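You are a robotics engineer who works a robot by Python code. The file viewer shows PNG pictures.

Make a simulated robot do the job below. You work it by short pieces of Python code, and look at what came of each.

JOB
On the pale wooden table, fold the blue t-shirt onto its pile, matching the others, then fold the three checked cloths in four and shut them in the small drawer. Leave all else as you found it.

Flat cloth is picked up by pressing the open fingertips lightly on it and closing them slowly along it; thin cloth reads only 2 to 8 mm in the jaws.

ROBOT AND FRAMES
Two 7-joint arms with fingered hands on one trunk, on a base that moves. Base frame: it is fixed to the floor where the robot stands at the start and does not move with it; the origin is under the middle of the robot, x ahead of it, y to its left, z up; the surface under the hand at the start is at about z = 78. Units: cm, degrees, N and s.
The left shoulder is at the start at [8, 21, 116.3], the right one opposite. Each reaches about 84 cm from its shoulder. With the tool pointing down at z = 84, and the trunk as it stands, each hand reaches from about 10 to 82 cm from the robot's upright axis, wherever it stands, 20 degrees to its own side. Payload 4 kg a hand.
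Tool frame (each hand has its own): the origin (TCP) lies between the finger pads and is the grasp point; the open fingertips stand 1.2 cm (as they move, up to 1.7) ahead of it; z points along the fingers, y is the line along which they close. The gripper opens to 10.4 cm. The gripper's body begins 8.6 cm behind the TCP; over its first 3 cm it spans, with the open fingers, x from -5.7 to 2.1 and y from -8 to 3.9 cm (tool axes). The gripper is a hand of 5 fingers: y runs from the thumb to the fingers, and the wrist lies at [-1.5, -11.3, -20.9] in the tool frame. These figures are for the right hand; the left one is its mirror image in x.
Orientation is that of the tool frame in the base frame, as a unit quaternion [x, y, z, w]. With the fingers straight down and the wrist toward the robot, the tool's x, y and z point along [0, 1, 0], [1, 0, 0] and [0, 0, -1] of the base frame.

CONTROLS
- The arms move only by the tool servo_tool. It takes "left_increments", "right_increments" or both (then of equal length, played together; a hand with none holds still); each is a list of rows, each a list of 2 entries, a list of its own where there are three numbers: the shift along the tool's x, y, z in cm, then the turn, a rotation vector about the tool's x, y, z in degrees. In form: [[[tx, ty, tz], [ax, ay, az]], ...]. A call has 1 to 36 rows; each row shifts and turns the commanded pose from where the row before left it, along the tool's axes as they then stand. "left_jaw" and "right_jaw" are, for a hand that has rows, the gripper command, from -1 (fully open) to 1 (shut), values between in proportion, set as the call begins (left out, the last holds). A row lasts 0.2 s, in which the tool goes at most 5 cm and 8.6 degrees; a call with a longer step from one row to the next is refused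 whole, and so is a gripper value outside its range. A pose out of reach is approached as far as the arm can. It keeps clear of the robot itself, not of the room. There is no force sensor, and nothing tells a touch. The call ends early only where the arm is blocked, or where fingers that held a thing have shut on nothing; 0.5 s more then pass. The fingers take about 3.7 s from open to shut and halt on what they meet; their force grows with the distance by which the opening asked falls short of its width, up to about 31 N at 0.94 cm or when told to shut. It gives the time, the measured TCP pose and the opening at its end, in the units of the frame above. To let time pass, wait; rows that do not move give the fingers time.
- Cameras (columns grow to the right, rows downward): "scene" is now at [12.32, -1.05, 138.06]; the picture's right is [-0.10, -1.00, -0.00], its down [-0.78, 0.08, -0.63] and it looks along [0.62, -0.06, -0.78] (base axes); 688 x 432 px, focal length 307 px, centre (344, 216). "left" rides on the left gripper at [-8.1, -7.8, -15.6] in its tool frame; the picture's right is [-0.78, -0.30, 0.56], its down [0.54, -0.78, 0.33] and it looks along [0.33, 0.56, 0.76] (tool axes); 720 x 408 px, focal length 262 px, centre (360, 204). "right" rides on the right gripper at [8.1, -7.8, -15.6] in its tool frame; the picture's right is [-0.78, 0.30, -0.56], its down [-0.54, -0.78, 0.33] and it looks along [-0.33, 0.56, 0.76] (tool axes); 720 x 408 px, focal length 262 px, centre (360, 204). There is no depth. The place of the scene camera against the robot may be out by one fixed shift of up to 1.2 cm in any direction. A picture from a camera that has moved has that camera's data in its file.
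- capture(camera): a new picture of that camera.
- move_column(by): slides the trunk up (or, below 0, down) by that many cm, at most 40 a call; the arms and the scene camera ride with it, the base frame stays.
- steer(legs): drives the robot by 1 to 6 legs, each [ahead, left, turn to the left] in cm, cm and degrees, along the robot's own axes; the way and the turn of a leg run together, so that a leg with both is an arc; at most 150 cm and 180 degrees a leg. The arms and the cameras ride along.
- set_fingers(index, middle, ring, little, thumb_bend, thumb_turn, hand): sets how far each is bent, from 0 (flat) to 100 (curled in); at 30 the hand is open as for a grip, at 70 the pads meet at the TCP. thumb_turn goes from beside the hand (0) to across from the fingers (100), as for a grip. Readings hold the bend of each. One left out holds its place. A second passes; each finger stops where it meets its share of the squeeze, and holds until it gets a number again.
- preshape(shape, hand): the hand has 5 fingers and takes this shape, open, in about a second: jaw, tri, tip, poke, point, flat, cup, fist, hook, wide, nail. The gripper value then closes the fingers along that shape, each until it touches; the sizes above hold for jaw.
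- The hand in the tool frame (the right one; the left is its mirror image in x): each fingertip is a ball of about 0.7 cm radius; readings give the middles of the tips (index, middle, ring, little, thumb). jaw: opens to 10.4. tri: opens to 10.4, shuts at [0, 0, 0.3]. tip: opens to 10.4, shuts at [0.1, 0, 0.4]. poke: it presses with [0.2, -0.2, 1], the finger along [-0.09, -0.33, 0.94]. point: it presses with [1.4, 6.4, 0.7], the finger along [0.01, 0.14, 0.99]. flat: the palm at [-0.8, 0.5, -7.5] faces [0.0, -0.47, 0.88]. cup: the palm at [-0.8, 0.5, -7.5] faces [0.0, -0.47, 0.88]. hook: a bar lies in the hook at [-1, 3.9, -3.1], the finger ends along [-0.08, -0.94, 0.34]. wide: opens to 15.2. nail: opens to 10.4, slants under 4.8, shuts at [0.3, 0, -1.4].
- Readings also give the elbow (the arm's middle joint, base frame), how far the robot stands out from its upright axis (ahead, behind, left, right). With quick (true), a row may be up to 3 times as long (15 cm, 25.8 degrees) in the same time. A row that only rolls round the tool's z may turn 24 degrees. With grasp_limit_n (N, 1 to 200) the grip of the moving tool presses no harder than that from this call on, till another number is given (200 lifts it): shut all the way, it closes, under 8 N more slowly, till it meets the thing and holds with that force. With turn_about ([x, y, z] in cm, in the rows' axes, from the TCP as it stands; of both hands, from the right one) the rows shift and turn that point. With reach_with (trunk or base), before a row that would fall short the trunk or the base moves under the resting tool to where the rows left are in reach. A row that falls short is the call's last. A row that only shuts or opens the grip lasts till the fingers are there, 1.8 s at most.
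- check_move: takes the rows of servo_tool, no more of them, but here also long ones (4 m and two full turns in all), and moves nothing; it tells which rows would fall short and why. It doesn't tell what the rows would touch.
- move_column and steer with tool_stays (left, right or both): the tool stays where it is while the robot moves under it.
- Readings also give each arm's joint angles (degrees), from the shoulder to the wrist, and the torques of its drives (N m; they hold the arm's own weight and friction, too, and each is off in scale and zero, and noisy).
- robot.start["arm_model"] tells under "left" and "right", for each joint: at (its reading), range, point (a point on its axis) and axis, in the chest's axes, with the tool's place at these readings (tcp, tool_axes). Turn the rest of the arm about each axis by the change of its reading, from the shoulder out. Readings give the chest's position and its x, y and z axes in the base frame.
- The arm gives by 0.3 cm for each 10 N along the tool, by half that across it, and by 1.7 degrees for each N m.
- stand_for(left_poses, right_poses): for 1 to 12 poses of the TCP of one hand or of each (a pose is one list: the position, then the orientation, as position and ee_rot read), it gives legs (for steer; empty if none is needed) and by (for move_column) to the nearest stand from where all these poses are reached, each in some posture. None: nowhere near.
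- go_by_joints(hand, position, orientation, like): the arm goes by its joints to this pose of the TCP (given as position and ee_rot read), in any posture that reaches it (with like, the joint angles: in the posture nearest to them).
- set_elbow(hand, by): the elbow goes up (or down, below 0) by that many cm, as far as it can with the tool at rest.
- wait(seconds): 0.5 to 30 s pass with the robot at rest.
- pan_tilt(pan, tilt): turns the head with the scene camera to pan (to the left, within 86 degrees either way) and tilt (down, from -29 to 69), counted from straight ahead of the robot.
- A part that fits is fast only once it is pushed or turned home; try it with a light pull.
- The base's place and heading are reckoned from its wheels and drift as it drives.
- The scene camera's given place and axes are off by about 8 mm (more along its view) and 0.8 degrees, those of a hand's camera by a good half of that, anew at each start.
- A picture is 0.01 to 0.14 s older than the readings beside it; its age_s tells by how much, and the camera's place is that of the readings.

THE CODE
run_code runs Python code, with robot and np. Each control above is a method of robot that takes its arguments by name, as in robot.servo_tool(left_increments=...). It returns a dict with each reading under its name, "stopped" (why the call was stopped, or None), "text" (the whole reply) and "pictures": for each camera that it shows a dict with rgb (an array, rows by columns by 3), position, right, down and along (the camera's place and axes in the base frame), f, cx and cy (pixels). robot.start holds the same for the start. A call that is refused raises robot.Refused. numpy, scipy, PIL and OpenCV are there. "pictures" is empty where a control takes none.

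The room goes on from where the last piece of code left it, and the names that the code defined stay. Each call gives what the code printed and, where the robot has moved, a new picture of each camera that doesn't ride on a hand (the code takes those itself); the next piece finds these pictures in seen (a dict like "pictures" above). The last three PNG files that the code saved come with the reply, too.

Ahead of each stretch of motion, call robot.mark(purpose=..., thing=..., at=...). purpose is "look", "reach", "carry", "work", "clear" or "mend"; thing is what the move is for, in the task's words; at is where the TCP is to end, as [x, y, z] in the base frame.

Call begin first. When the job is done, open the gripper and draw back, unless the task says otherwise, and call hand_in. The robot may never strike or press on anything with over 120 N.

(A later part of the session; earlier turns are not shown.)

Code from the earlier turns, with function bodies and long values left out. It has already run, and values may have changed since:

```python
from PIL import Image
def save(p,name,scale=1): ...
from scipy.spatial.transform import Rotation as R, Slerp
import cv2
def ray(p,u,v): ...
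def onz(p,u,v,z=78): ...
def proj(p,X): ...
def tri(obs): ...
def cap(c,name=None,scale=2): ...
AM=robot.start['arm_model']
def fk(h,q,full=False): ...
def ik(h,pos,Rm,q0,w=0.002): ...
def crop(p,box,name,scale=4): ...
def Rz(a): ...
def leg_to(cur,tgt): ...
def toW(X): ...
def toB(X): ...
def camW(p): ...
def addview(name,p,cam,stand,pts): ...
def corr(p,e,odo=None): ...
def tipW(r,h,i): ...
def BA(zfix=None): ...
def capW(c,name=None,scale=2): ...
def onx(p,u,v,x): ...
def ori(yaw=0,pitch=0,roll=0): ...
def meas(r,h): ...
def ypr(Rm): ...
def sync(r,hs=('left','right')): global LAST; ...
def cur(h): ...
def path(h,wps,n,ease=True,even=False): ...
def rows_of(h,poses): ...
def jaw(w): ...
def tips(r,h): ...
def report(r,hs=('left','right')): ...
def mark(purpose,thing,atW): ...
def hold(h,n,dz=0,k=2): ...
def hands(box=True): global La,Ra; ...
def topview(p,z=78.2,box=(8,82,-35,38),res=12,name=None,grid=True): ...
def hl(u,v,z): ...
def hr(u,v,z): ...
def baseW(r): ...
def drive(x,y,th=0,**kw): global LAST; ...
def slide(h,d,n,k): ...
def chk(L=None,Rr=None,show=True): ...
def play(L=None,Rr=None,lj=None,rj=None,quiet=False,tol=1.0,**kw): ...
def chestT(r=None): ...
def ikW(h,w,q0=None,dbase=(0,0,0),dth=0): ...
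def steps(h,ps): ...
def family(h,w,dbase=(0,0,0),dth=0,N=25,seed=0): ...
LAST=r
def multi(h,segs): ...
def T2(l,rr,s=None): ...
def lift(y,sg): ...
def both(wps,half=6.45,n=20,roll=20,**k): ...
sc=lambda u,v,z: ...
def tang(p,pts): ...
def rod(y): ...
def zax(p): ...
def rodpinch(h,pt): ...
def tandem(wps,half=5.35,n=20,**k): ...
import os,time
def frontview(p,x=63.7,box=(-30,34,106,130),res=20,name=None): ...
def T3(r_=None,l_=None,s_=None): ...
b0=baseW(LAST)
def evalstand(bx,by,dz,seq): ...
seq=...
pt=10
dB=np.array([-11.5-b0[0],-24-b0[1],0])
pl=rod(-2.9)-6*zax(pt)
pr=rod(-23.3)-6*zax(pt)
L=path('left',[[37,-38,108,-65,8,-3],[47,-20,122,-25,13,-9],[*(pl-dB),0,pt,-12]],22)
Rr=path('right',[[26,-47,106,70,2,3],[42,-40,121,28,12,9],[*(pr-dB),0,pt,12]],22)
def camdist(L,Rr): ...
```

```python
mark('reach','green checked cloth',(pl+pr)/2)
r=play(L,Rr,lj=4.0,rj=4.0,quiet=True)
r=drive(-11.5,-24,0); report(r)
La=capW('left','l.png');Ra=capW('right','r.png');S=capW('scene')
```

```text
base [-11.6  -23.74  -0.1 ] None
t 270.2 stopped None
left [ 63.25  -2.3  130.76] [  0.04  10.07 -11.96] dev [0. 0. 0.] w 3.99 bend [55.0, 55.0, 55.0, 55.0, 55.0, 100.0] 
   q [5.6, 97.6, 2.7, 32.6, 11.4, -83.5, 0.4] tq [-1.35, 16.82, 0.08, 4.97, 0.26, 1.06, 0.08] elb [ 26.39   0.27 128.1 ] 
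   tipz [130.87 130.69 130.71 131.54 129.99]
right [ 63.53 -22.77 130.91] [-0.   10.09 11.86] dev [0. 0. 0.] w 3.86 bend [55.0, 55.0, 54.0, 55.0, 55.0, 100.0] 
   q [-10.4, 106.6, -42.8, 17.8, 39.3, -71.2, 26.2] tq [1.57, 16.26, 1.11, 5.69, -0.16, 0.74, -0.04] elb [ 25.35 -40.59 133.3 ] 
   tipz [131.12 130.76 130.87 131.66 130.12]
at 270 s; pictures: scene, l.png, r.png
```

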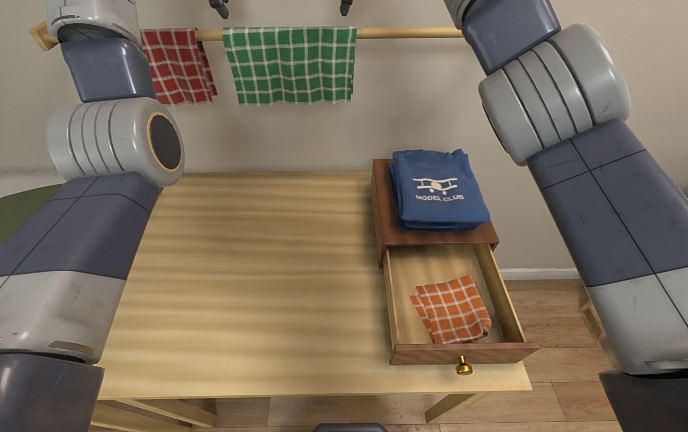

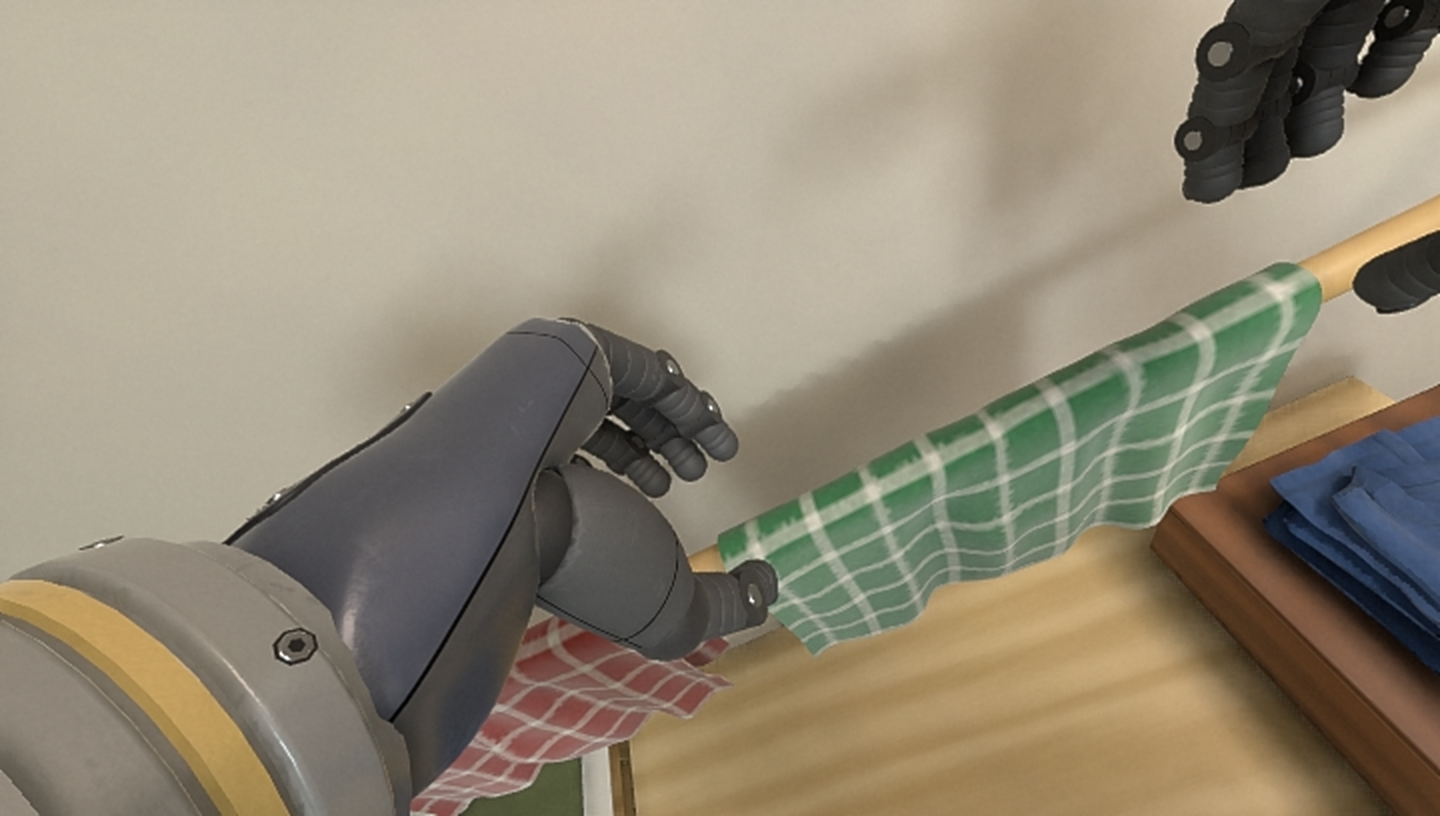

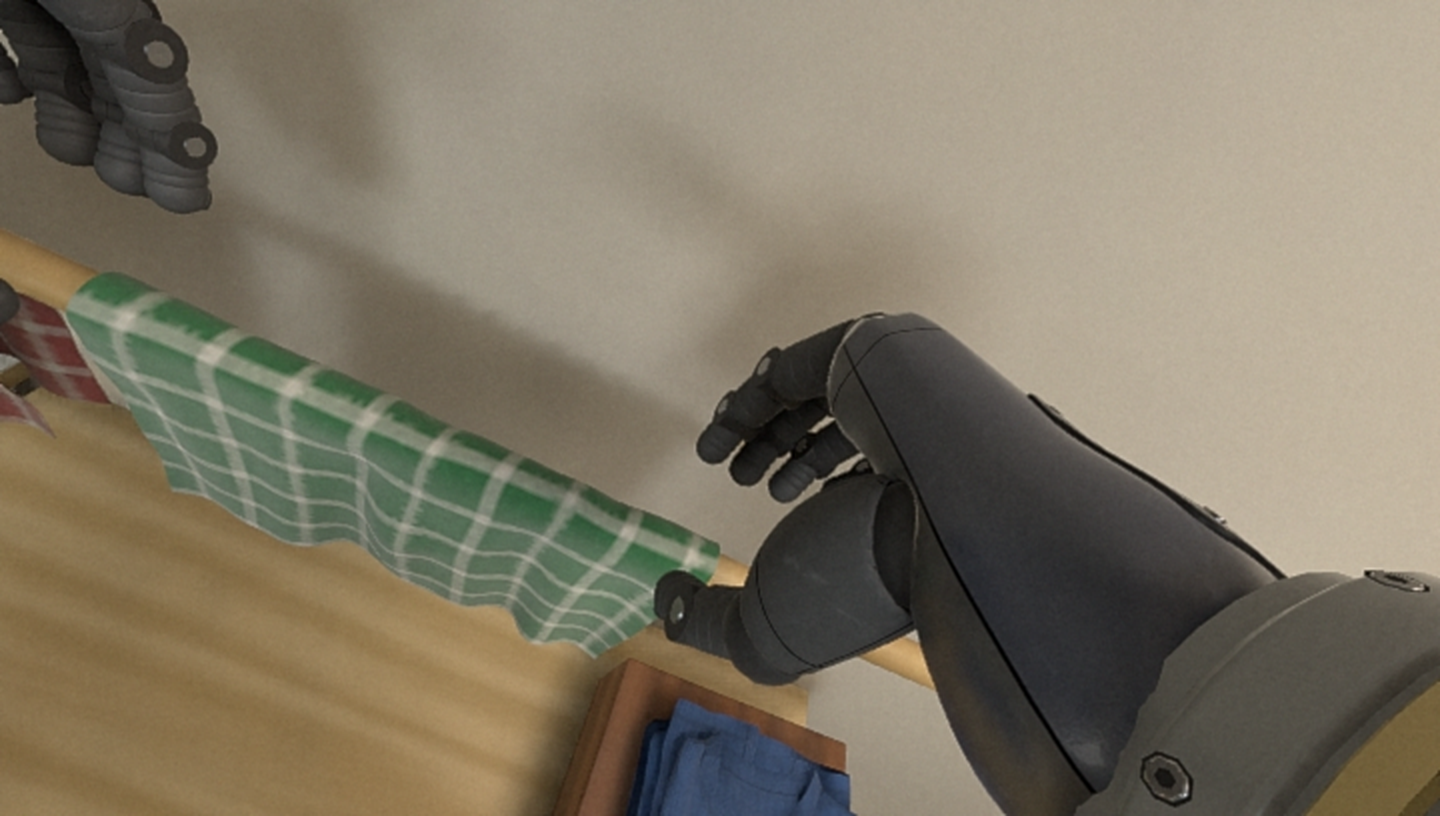

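```python
for l,rr in [((757,549),(124,320)),((815,521),(211,354)),((872,490),(292,389)),((933,462),(362,422)),((993,428),(433,449)),((1057,397),(502,474)),((1125,363),(570,497)),((1198,327),(631,526)),((1280,291),(692,556))]: print(*T2(l,rr))
def drawrod(p,name,x0=64.75,k=-0.015,z=125.0,sc=2):
    im=cv2.resize(np.ascontiguousarray(p['rgb']),None,fx=sc,fy=sc,interpolation=cv2.INTER_CUBIC)
    for y in np.arange(-56,33,1.0):
        c=np.array([x0+k*(y+33),y,z]); d=c-p['position']; 
        if d@p['along']<3: continue
        n=np.cross(d,[0,1,0]); n/=np.linalg.norm(n)
        for s_ in (-0.8,0.8):
            u=proj(p,c+s_*n)*sc
            if np.abs(u).max()<5000: cv2.circle(im,(int(u[0]),int(u[1])),2,(0,0,255) if y%5 else (255,0,0),-1)
    Image.fromarray(im).save(name)
drawrod(La,'l.png');drawrod(Ra,'r.png');drawrod(S,'s.png')
```

```text
[ 63.63  -1.91 126.21] 1.2
[ 63.7   -4.71 126.29] 0.5
[ 63.87  -7.42 126.2 ] 1.3
[ 63.75 -10.1  126.36] 1.5
[ 63.89 -12.74 126.51] 1.8
[ 64.06 -15.39 126.45] 0.7
[ 64.29 -18.15 126.4 ] 0.4
[ 64.28 -20.9  126.43] 0.2
[ 64.25 -23.83 126.33] 0.2
at 270 s; pictures: l.png, r.png, s.png
```

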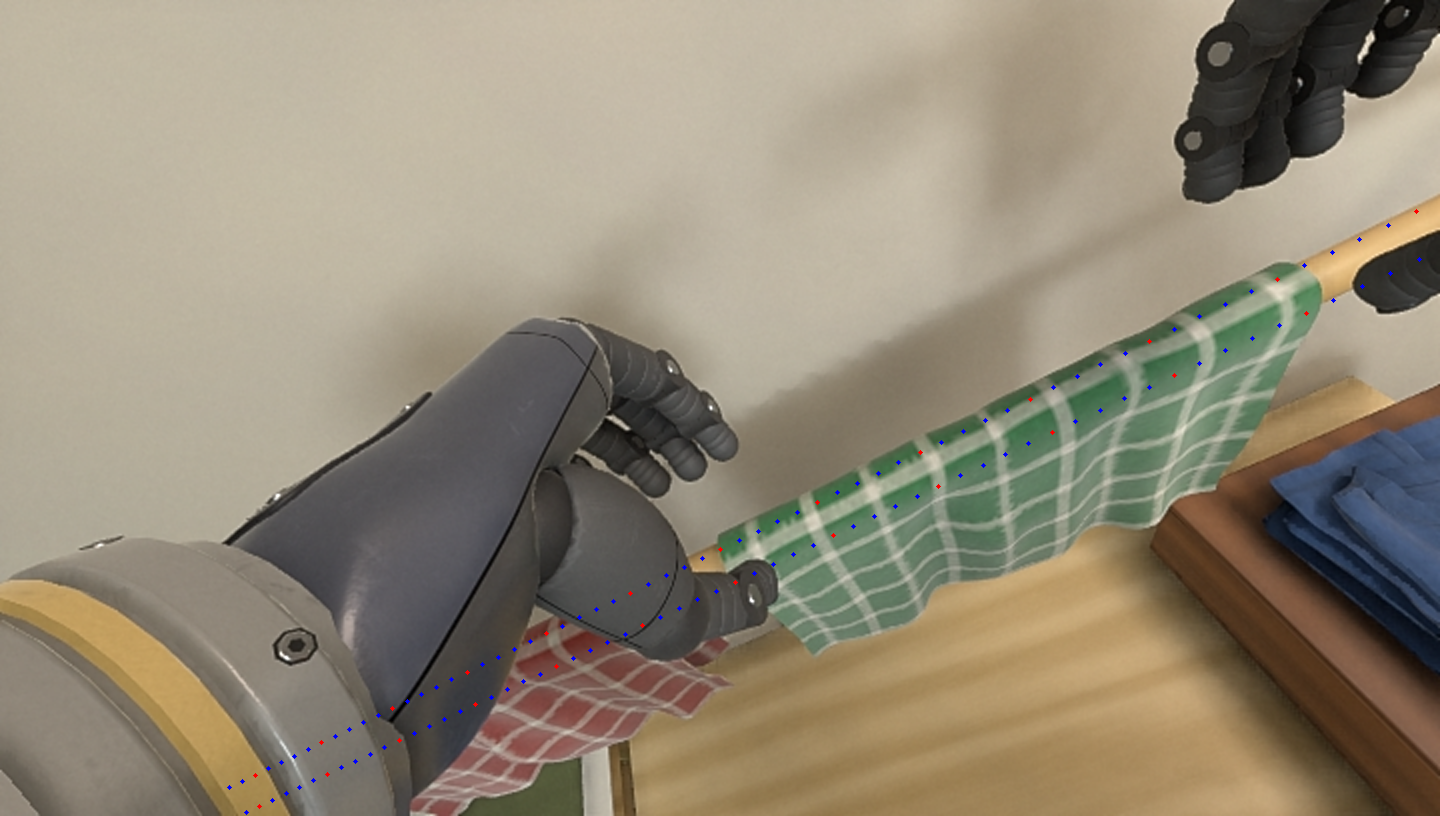

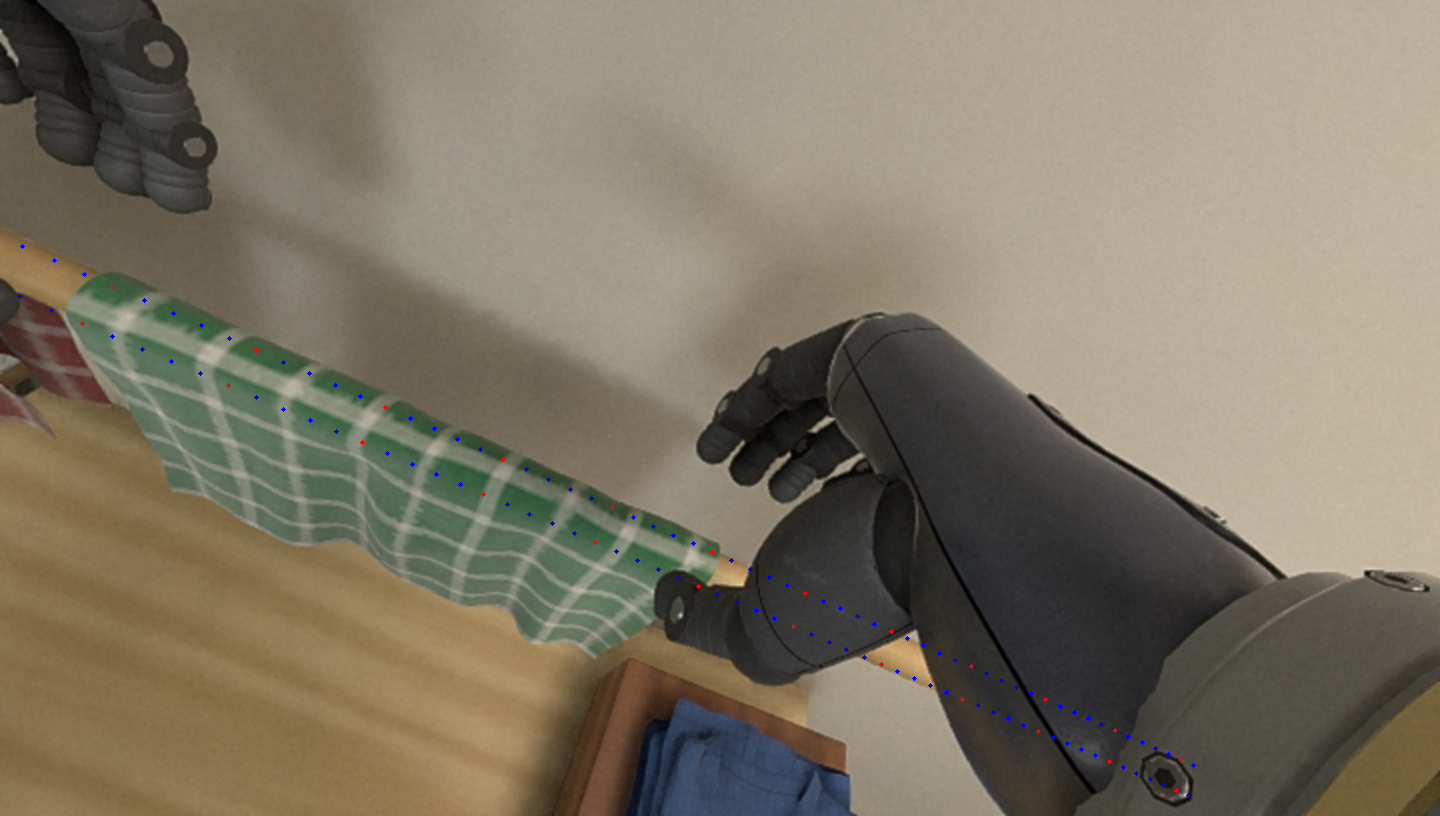

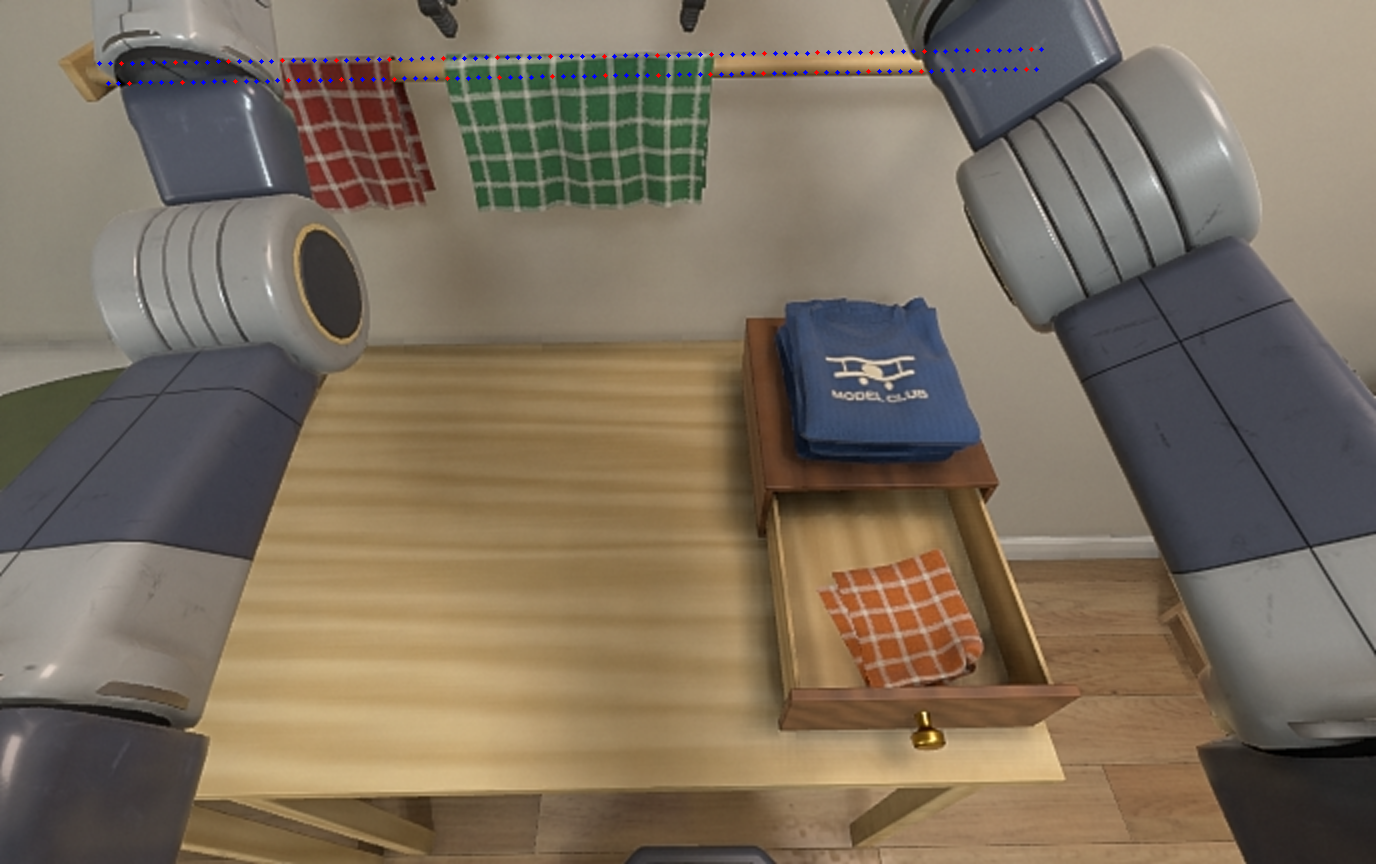

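```python
ptL,ptR=14,8
gl=rod(-2.8)+[0.1,0,0]; gr=rod(-23.0)+[0.1,0,0]
mark('reach','green checked cloth',(gl+gr)/2)
L=path('left',[[*(gl-3*zax(ptL)),0,ptL,-12],[*gl,0,ptL,-12]],7); Rr=path('right',[[*(gr-3*zax(ptR)),0,ptR,12],[*gr,0,ptR,12]],7)
r=play(L,Rr,lj=3.6,rj=3.6,quiet=True); report(r); hands(); os.replace('h.png','h0.png')
```

```text
t 272.7 stopped None
left [ 64.37  -2.93 125.07] [  0.11  13.96 -12.11] dev [-0.03 -0.13  0.07] w 3.63 bend [56.0, 56.0, 56.0, 56.0, 56.0, 100.0] 
   q [4.8, 85.2, 3.1, 44.0, 11.7, -78.7, -0.5] tq [-0.15, 17.56, 0.28, 4.89, 0.33, 1.24, -0.06] elb [ 26.08  -0.26 121.6 ] 
   tipz [125.46 125.09 125.2  125.99 124.11]
right [ 64.64 -23.19 124.99] [ 0.16  7.89 11.94] dev [-0.06 -0.19 -0.01] w 3.56 bend [56.0, 56.0, 56.0, 56.0, 56.0, 100.0] 
   q [-9.7, 100.6, -42.2, 18.6, 38.5, -68.1, 26.1] tq [0.77, 17.31, 1.16, 6.27, -0.13, 0.76, -0.07] elb [ 25.95 -40.96 130.2 ] 
   tipz [125.1  124.76 124.73 125.67 124.33]
at 273 s; pictures: scene, h0.png
```

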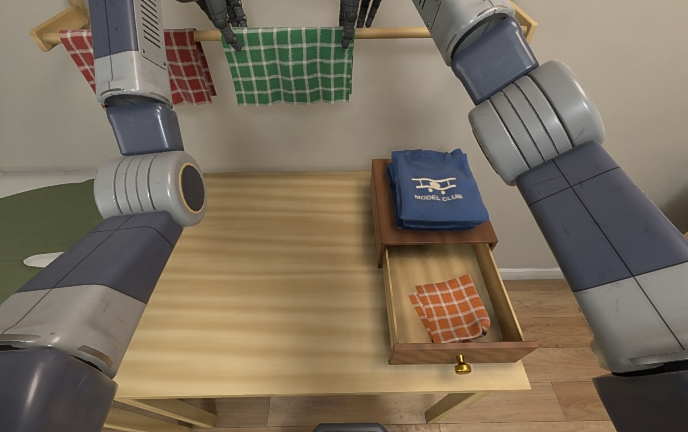

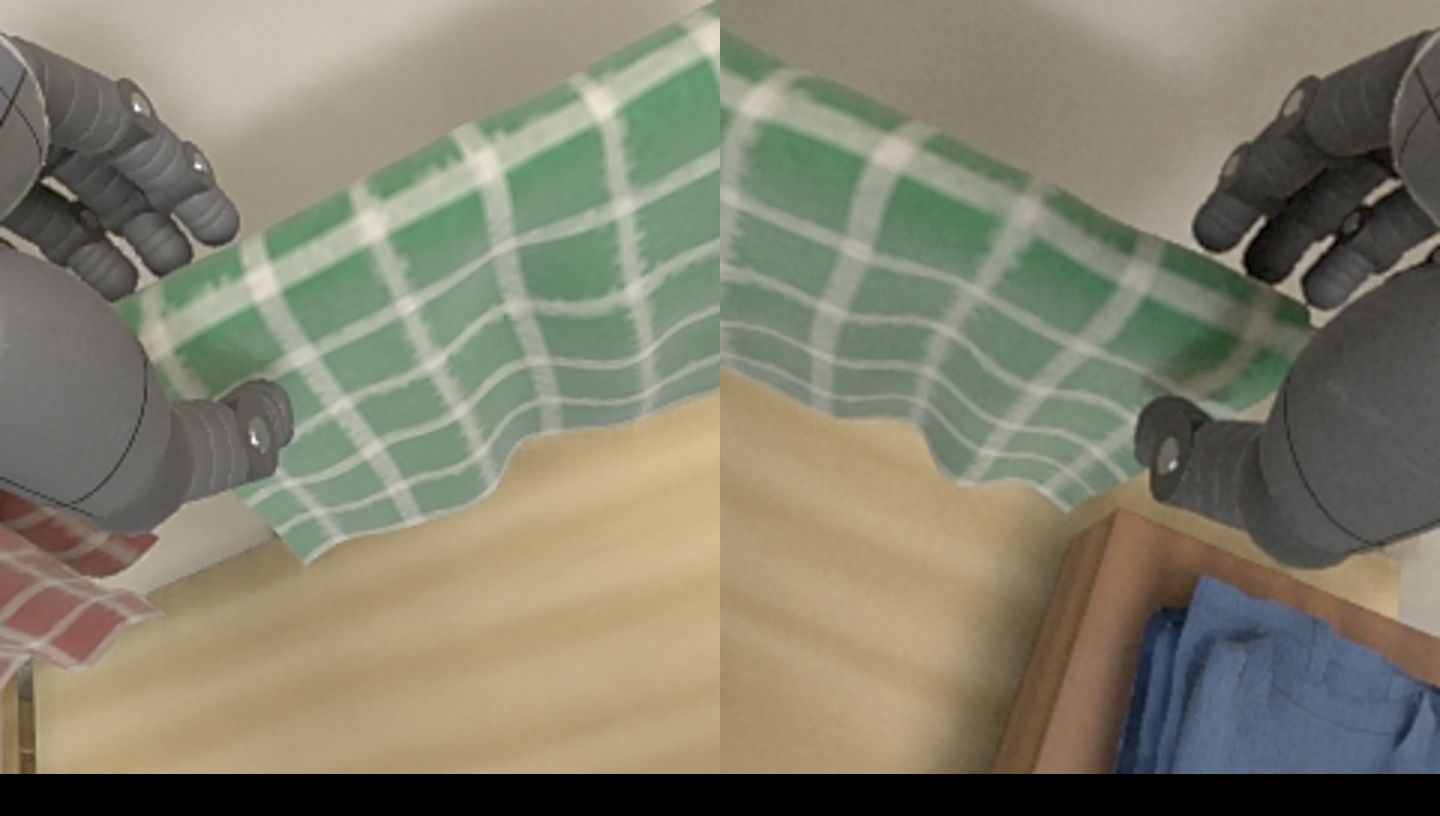

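```python
mark('reach','green checked cloth',(gl+gr)/2+[0,0,2.3])
r=play(rodpinch('left',ptL),rodpinch('right',ptR),lj=0,rj=0,quiet=True,grasp_limit_n=10); report(r); hands()
```

```text
t 277.6 stopped None
left [ 63.81  -2.9  127.27] [  0.11  13.96 -12.11] dev [-0.02 -0.1   0.02] w 0.33 bend [70.0, 70.0, 69.0, 70.0, 68.0, 100.0] 
   q [5.0, 87.9, 3.0, 43.3, 11.6, -80.7, -0.1] tq [-0.26, 17.27, 0.58, 4.53, 0.3, 1.19, -0.01] elb [ 26.28  -0.17 123.1 ] 
   tipz [127.15 126.82 126.93 127.87 126.89]
right [ 64.35 -23.14 127.37] [ 0.16  7.89 11.94] dev [-0.03 -0.14  0.07] w 0.82 bend [70.0, 70.0, 67.0, 70.0, 67.0, 100.0] 
   q [-11.4, 104.5, -41.6, 14.1, 38.6, -68.7, 24.5] tq [0.66, 16.64, 1.02, 5.66, -0.07, 0.8, -0.11] elb [ 25.51 -40.08 132.2 ] 
   tipz [127.3  127.14 126.95 127.76 127.27]
at 278 s; pictures: scene, h.png
```

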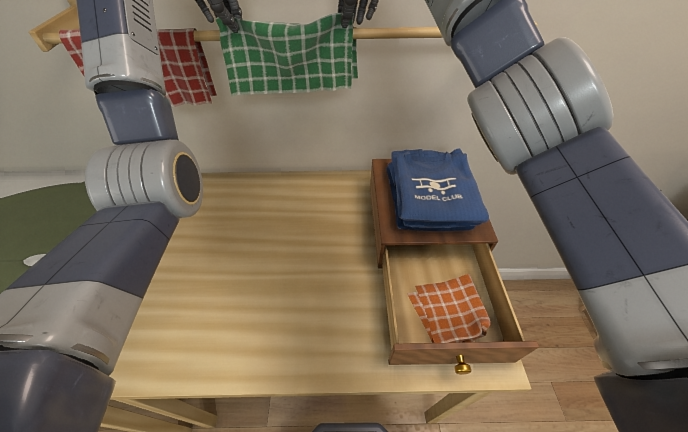

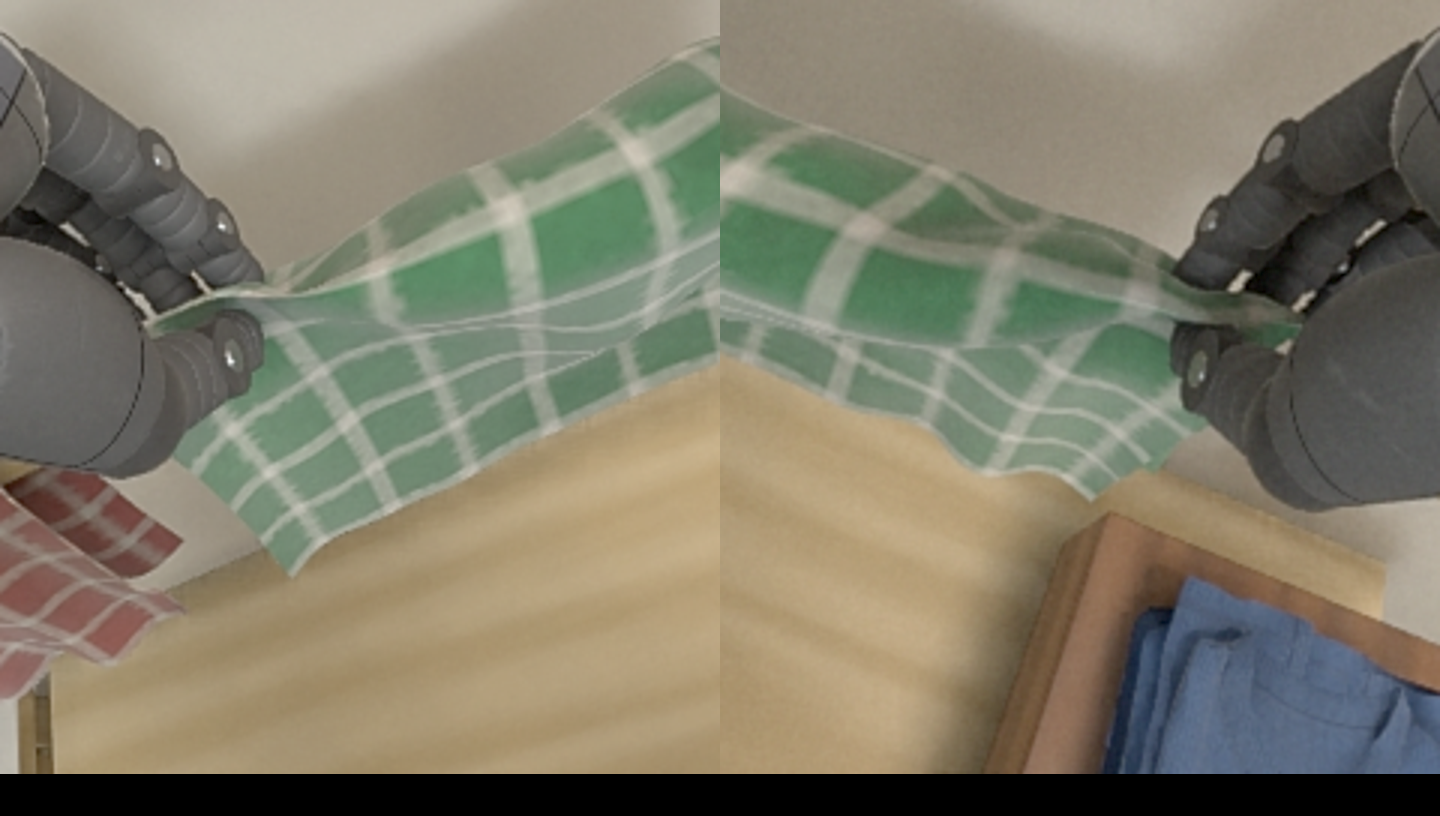

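```python
mark('carry','green checked cloth',[50,-9,97])
L,Rr=both([[60.5,-12.9,131.5,18],[53,-12.6,133.5,28],[47.5,-12,127,33],[48,-10.5,112,35],[50,-9,97,33]],half=10.55,roll=12,n=30)
print(steps('left',L),steps('right',Rr))
r=play(L,Rr,lj=0,rj=0,quiet=True,grasp_limit_n=200); report(r)
La=capW('left','l.png');Ra=capW('right','r.png');S=capW('scene','s.png')
```

```text
(np.float64(2.7), np.float64(2.5)) (np.float64(2.8), np.float64(2.4))
t 284.9 stopped None
left [49.93  1.4  97.02] [  0.12  33.05 -11.91] dev [-0.07 -0.15  0.02] w 0.0 bend [68.0, 71.0, 72.0, 72.0, 70.0, 100.0] 
   q [7.1, 15.8, 11.6, 92.3, 36.1, -46.5, -29.2] tq [-0.16, 8.68, -0.13, 6.27, 0.61, 1.12, 0.02] elb [ 2.75 -2.21 96.8 ] 
   tipz [97.16 96.79 96.85 97.24 96.6 ]
right [ 50.02 -19.69  96.99] [-0.06 32.94 12.03] dev [ 0.02 -0.14 -0.01] w 0.07 bend [67.0, 70.0, 71.0, 71.0, 70.0, 100.0] 
   q [16.2, 45.3, -78.8, 83.3, -19.8, -54.8, 82.3] tq [0.28, 10.21, 3.61, 6.57, -0.78, 0.35, -0.05] elb [ 16.   -52.32 104.8 ] 
   tipz [97.22 96.87 96.94 97.54 96.98]
at 285 s; pictures: scene, l.png, r.png, s.png
```

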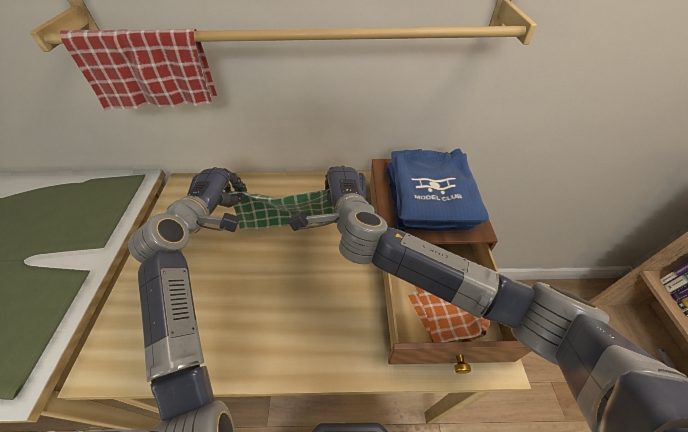

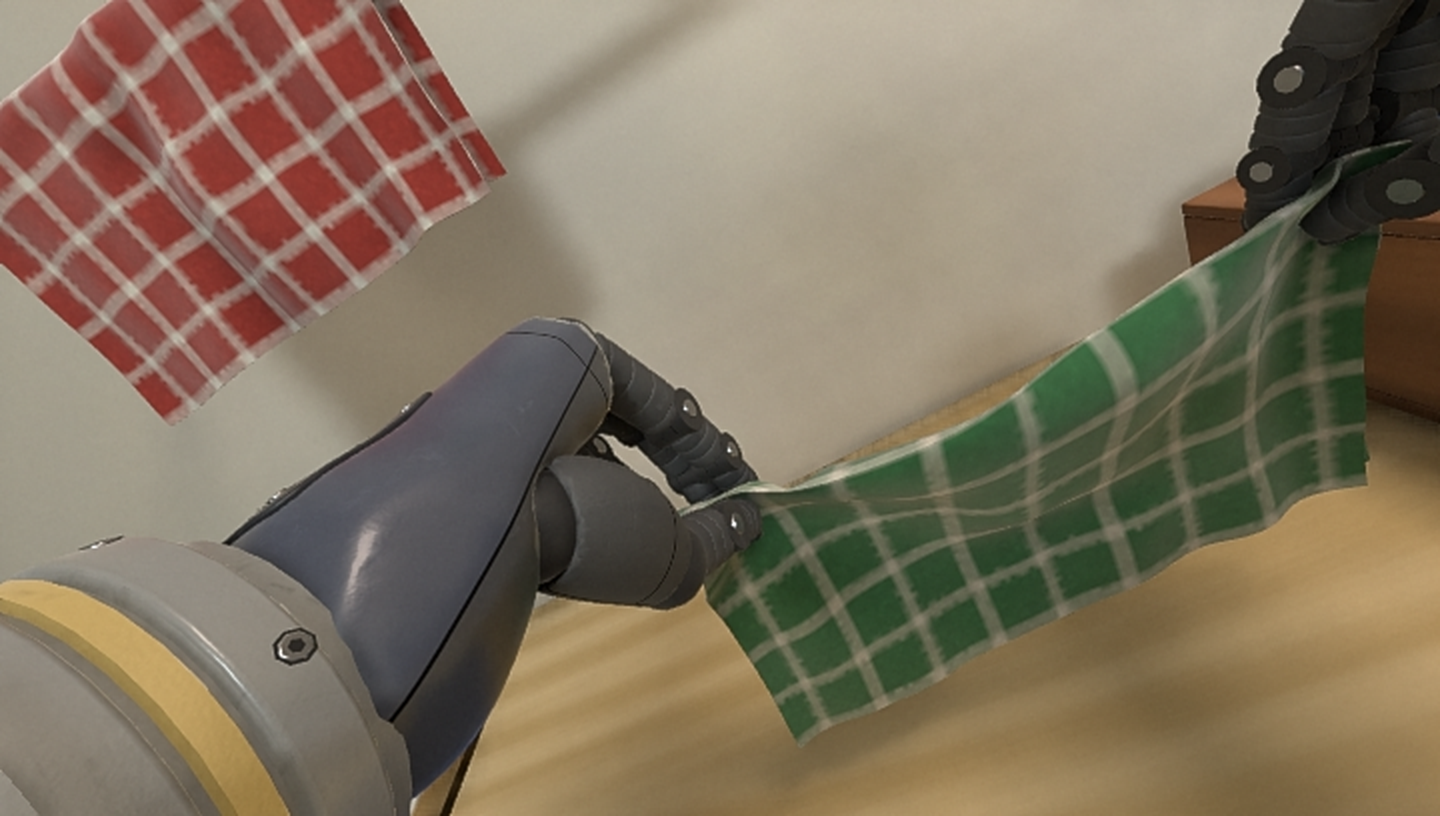

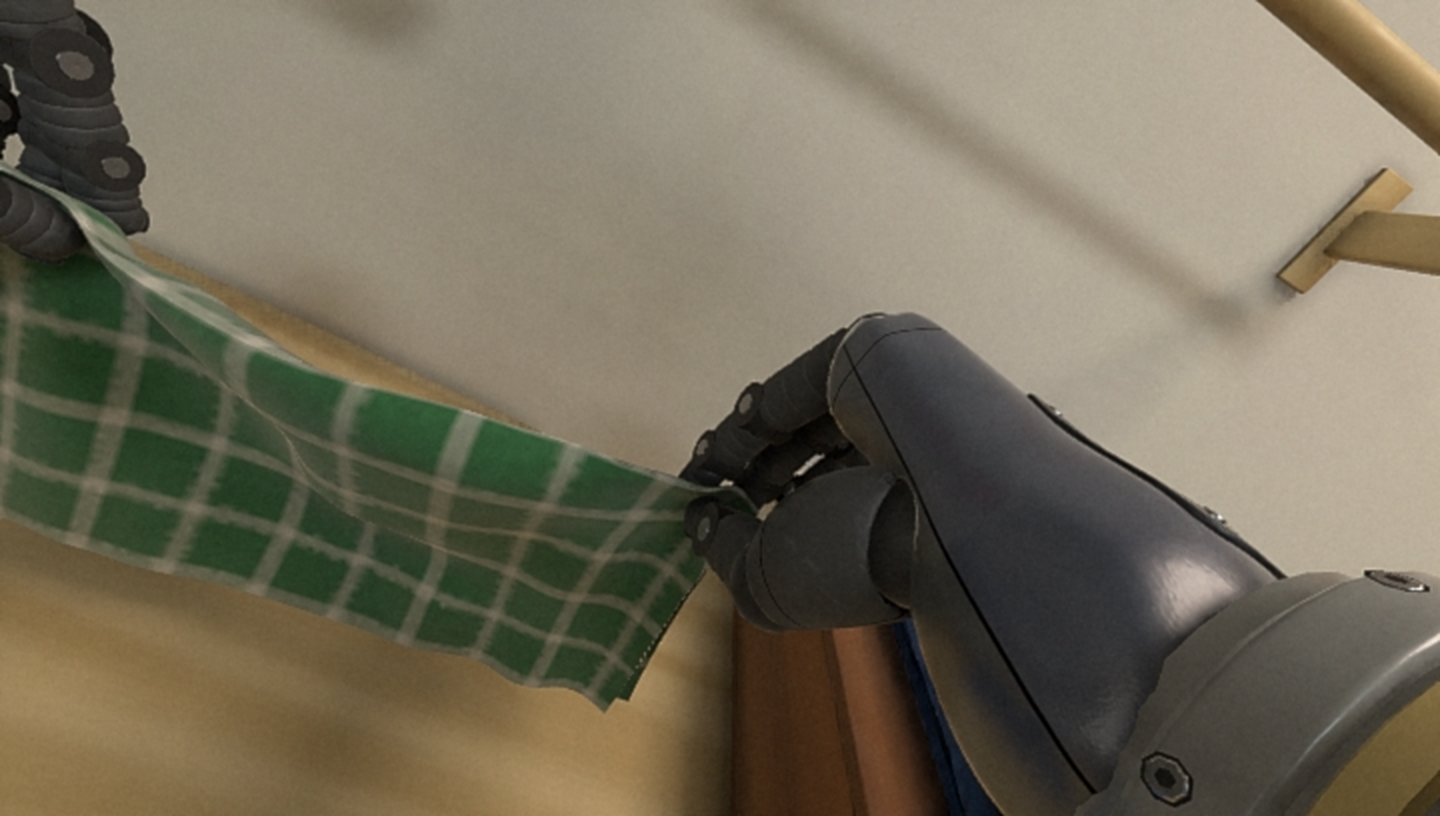

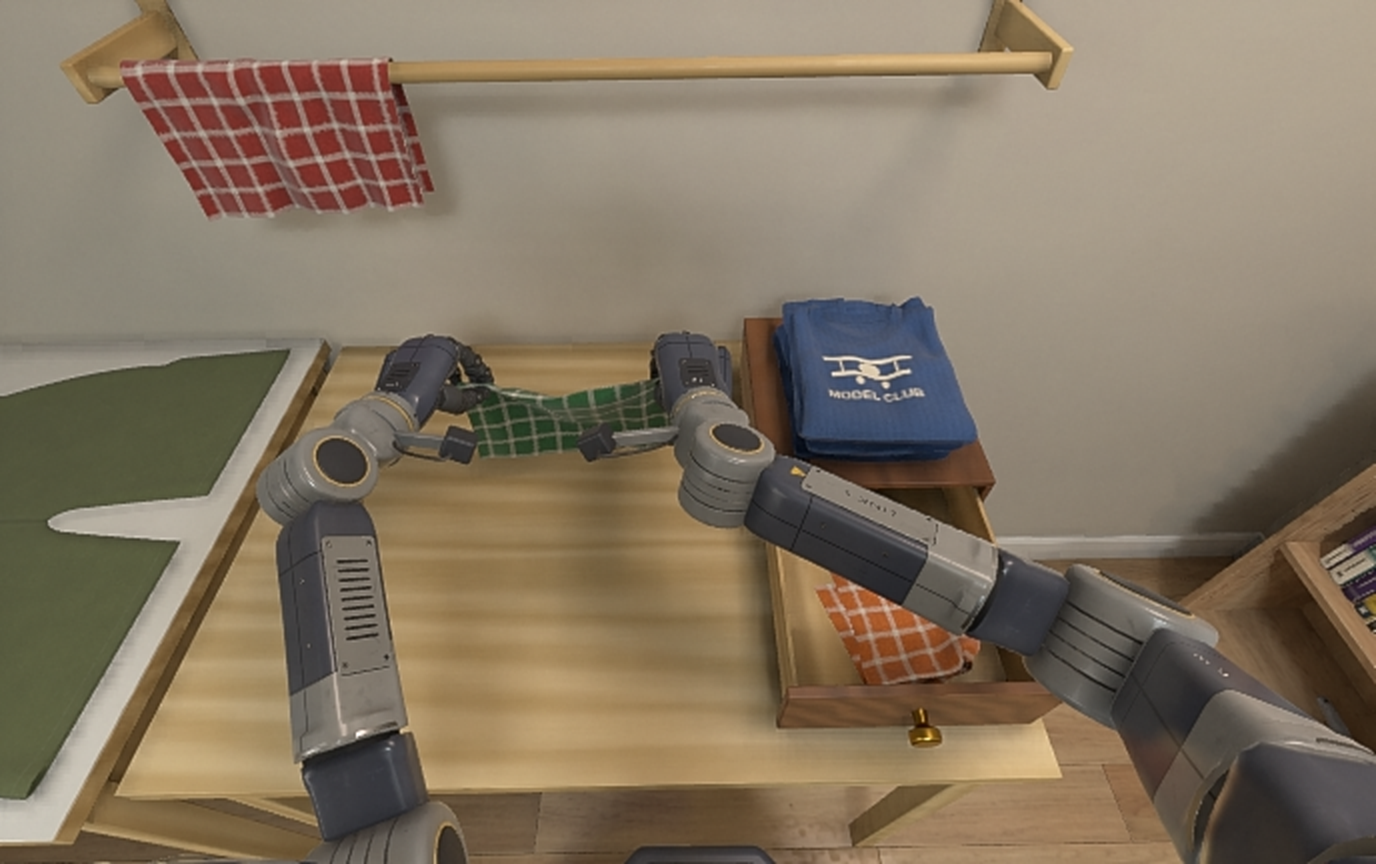

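```python
for n,l,rr in [('frontR',(1367,484),(606,711)),('backR',(1369,462),(629,698)),('v9',(1330,482),(591,693)),('v7',(1196,545),(474,659)),('v5',(1063,612),(334,614)),('v3',(940,673),(168,570)),('v2',(880,706),(75,543))]: print(n,*T2(l,rr))
def armpts(h,q):
    C,CA=chestT(); m=AM[h]; P=np.array(m['point'],float); A=np.array(m['axis'],float); P=P.copy(); A=A.copy()
    for i in range(7):
        Rm=R.from_rotvec(A[i]/np.linalg.norm(A[i])*np.radians(q[i]-m['at'][i])).as_matrix()
        P[i+1:]=(P[i+1:]-P[i])@Rm.T+P[i]; A[i+1:]=A[i+1:]@Rm.T
    return C+P@CA.T
def dbox(p,lo,hi): return np.linalg.norm(np.maximum(np.maximum(np.array(lo)-p,p-np.array(hi)),0),axis=-1)
def armclear(h,ps):
    q=np.array(LAST[h+'_joint angles']); out=[]
    for w in ps:
        q,e=ikW(h,w,q); P=armpts(h,q); seg=np.vstack([np.linspace(P[3],P[5],12),P[6:7]])
        out.append((dbox(seg,(17.8,-58.3,78),(71,-31.6,88.8)).min(),dbox(seg,(12.9,-60,0),(78,34.3,78.1)).min(),e))
    print(h,'q',np.round(q),'elbow',P[3]); return np.round(np.array(out).T,1)
L,Rr=both([[47.5,-9,91.5,33],[43,-9,88,34],[37,-9,84.5,35],[30.3,-9,81,35]],half=10.7,roll=12,n=18)
print(armclear('right',Rr)); print(armclear('left',L)); print(chk(L,Rr))
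```

```text
frontR [ 50.7  -20.92  84.47] 0.7
backR [ 51.53 -21.83  84.61] 0.1
v9 [ 51.01 -19.93  84.89] 1.2
v7 [ 50.87 -14.55  84.49] 1.7
v5 [50.7  -8.57 84.09] 0.5
v3 [50.09 -2.61 84.07] 1.4
v2 [49.84  0.48 83.94] 0.6
right q [  44.   22. -126.   84.  -61.  -65.  113.] elbow [  4.17 -54.06  98.8 ]
[[15.9 15.6 15.1 14.5 13.5 12.5 11.5 10.3  9.2  8.2  7.6  7.5  7.6  7.5  7.4  7.3  7.4  7.5]
 [26.5 25.7 24.6 23.4 22.1 20.9 19.6 18.5 17.3 16.2 15.2 14.3 13.4 12.7 12.1 11.5 11.1 10.8]
 [ 0.   0.   0.   0.   0.   0.   0.   0.   0.   0.   0.   0.   0.   0.   0.   0.   0.   0. ]]
left q [ 14. -22.  14.  92.  93. -36. -89.] elbow [-16.15  -6.02  99.1 ]
[[34.1 34.2 34.4 34.6 34.8 35.  35.4 35.8 36.2 36.5 36.9 37.3 37.7 38.  38.  38.  38.  38. ]
 [21.  21.1 21.  20.8 20.7 20.4 19.7 18.5 17.3 16.2 15.2 14.3 13.4 12.7 12.1 11.5 11.1 10.8]
 [ 0.   0.   0.   0.   0.   0.   0.   0.   0.   0.   0.   0.   0.   0.   0.   0.   0.   0. ]]
every row is in reach
True
at 285 s; pictures: scene
```

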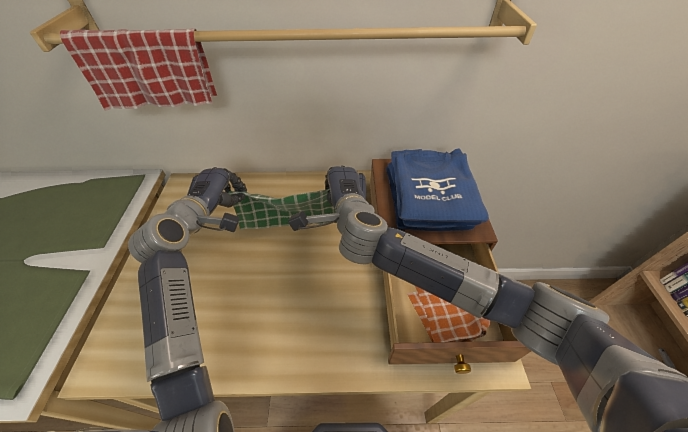

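```python
yc=-5.5
mark('work','green checked cloth',[30.3,yc,81])
L,Rr=both([[47.8,-6.3,91.8,32],[43,yc,88,32],[37,yc,84.5,33],[30.3,yc,81,34]],half=10.7,roll=12,n=18)
print(armclear('right',Rr))
r=play(L,Rr,quiet=True); report(r)
La=capW('left','l.png');Ra=capW('right','r.png');S=capW('scene'); topview(S,78.5,(18,55,-30,20),20,'t.png');
```

```text
right q [  28.   19. -111.   80.  -59.  -66.  111.] elbow [  4.69 -50.91  98.03]
[[16.  15.8 15.5 15.1 14.5 13.5 12.4 11.4 10.4  9.4  8.8  8.5  8.6  9.   9.4  9.9 10.3 10.6]
 [26.6 26.  25.  23.9 22.7 21.5 20.3 19.1 17.9 16.8 15.8 14.8 13.9 13.1 12.4 11.8 11.4 11.1]
 [ 0.   0.   0.   0.   0.   0.   0.   0.   0.   0.   0.   0.   0.   0.   0.   0.   0.   0. ]]
t 289.2 stopped None
left [30.23  5.02 81.  ] [ -0.15  34.1  -12.05] dev [-0.07 -0.18  0.  ] w 0.0 bend [68.0, 71.0, 72.0, 72.0, 70.0, 100.0] 
   q [18.4, -18.3, 18.0, 90.2, 87.4, -45.0, -86.2] tq [-0.68, 0.88, 0.35, 6.17, 0.84, -0.1, -0.01] elb [-14.02  -6.61  98.3 ] 
   tipz [81.15 80.78 80.83 81.21 80.57]
right [ 30.31 -16.29  80.98] [-0.   34.23 12.13] dev [ 0.01 -0.09 -0.02] w 0.07 bend [67.0, 70.0, 71.0, 71.0, 70.0, 100.0] 
   q [30.0, 17.1, -111.4, 79.7, -61.0, -64.1, 110.0] tq [1.17, 2.9, 1.4, 8.25, -0.84, -0.19, -0.12] elb [  3.65 -50.91  97.7 ] 
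   tipz [81.24 80.88 80.94 81.53 80.97]
at 289 s; pictures: scene, l.png, r.png, t.png
```

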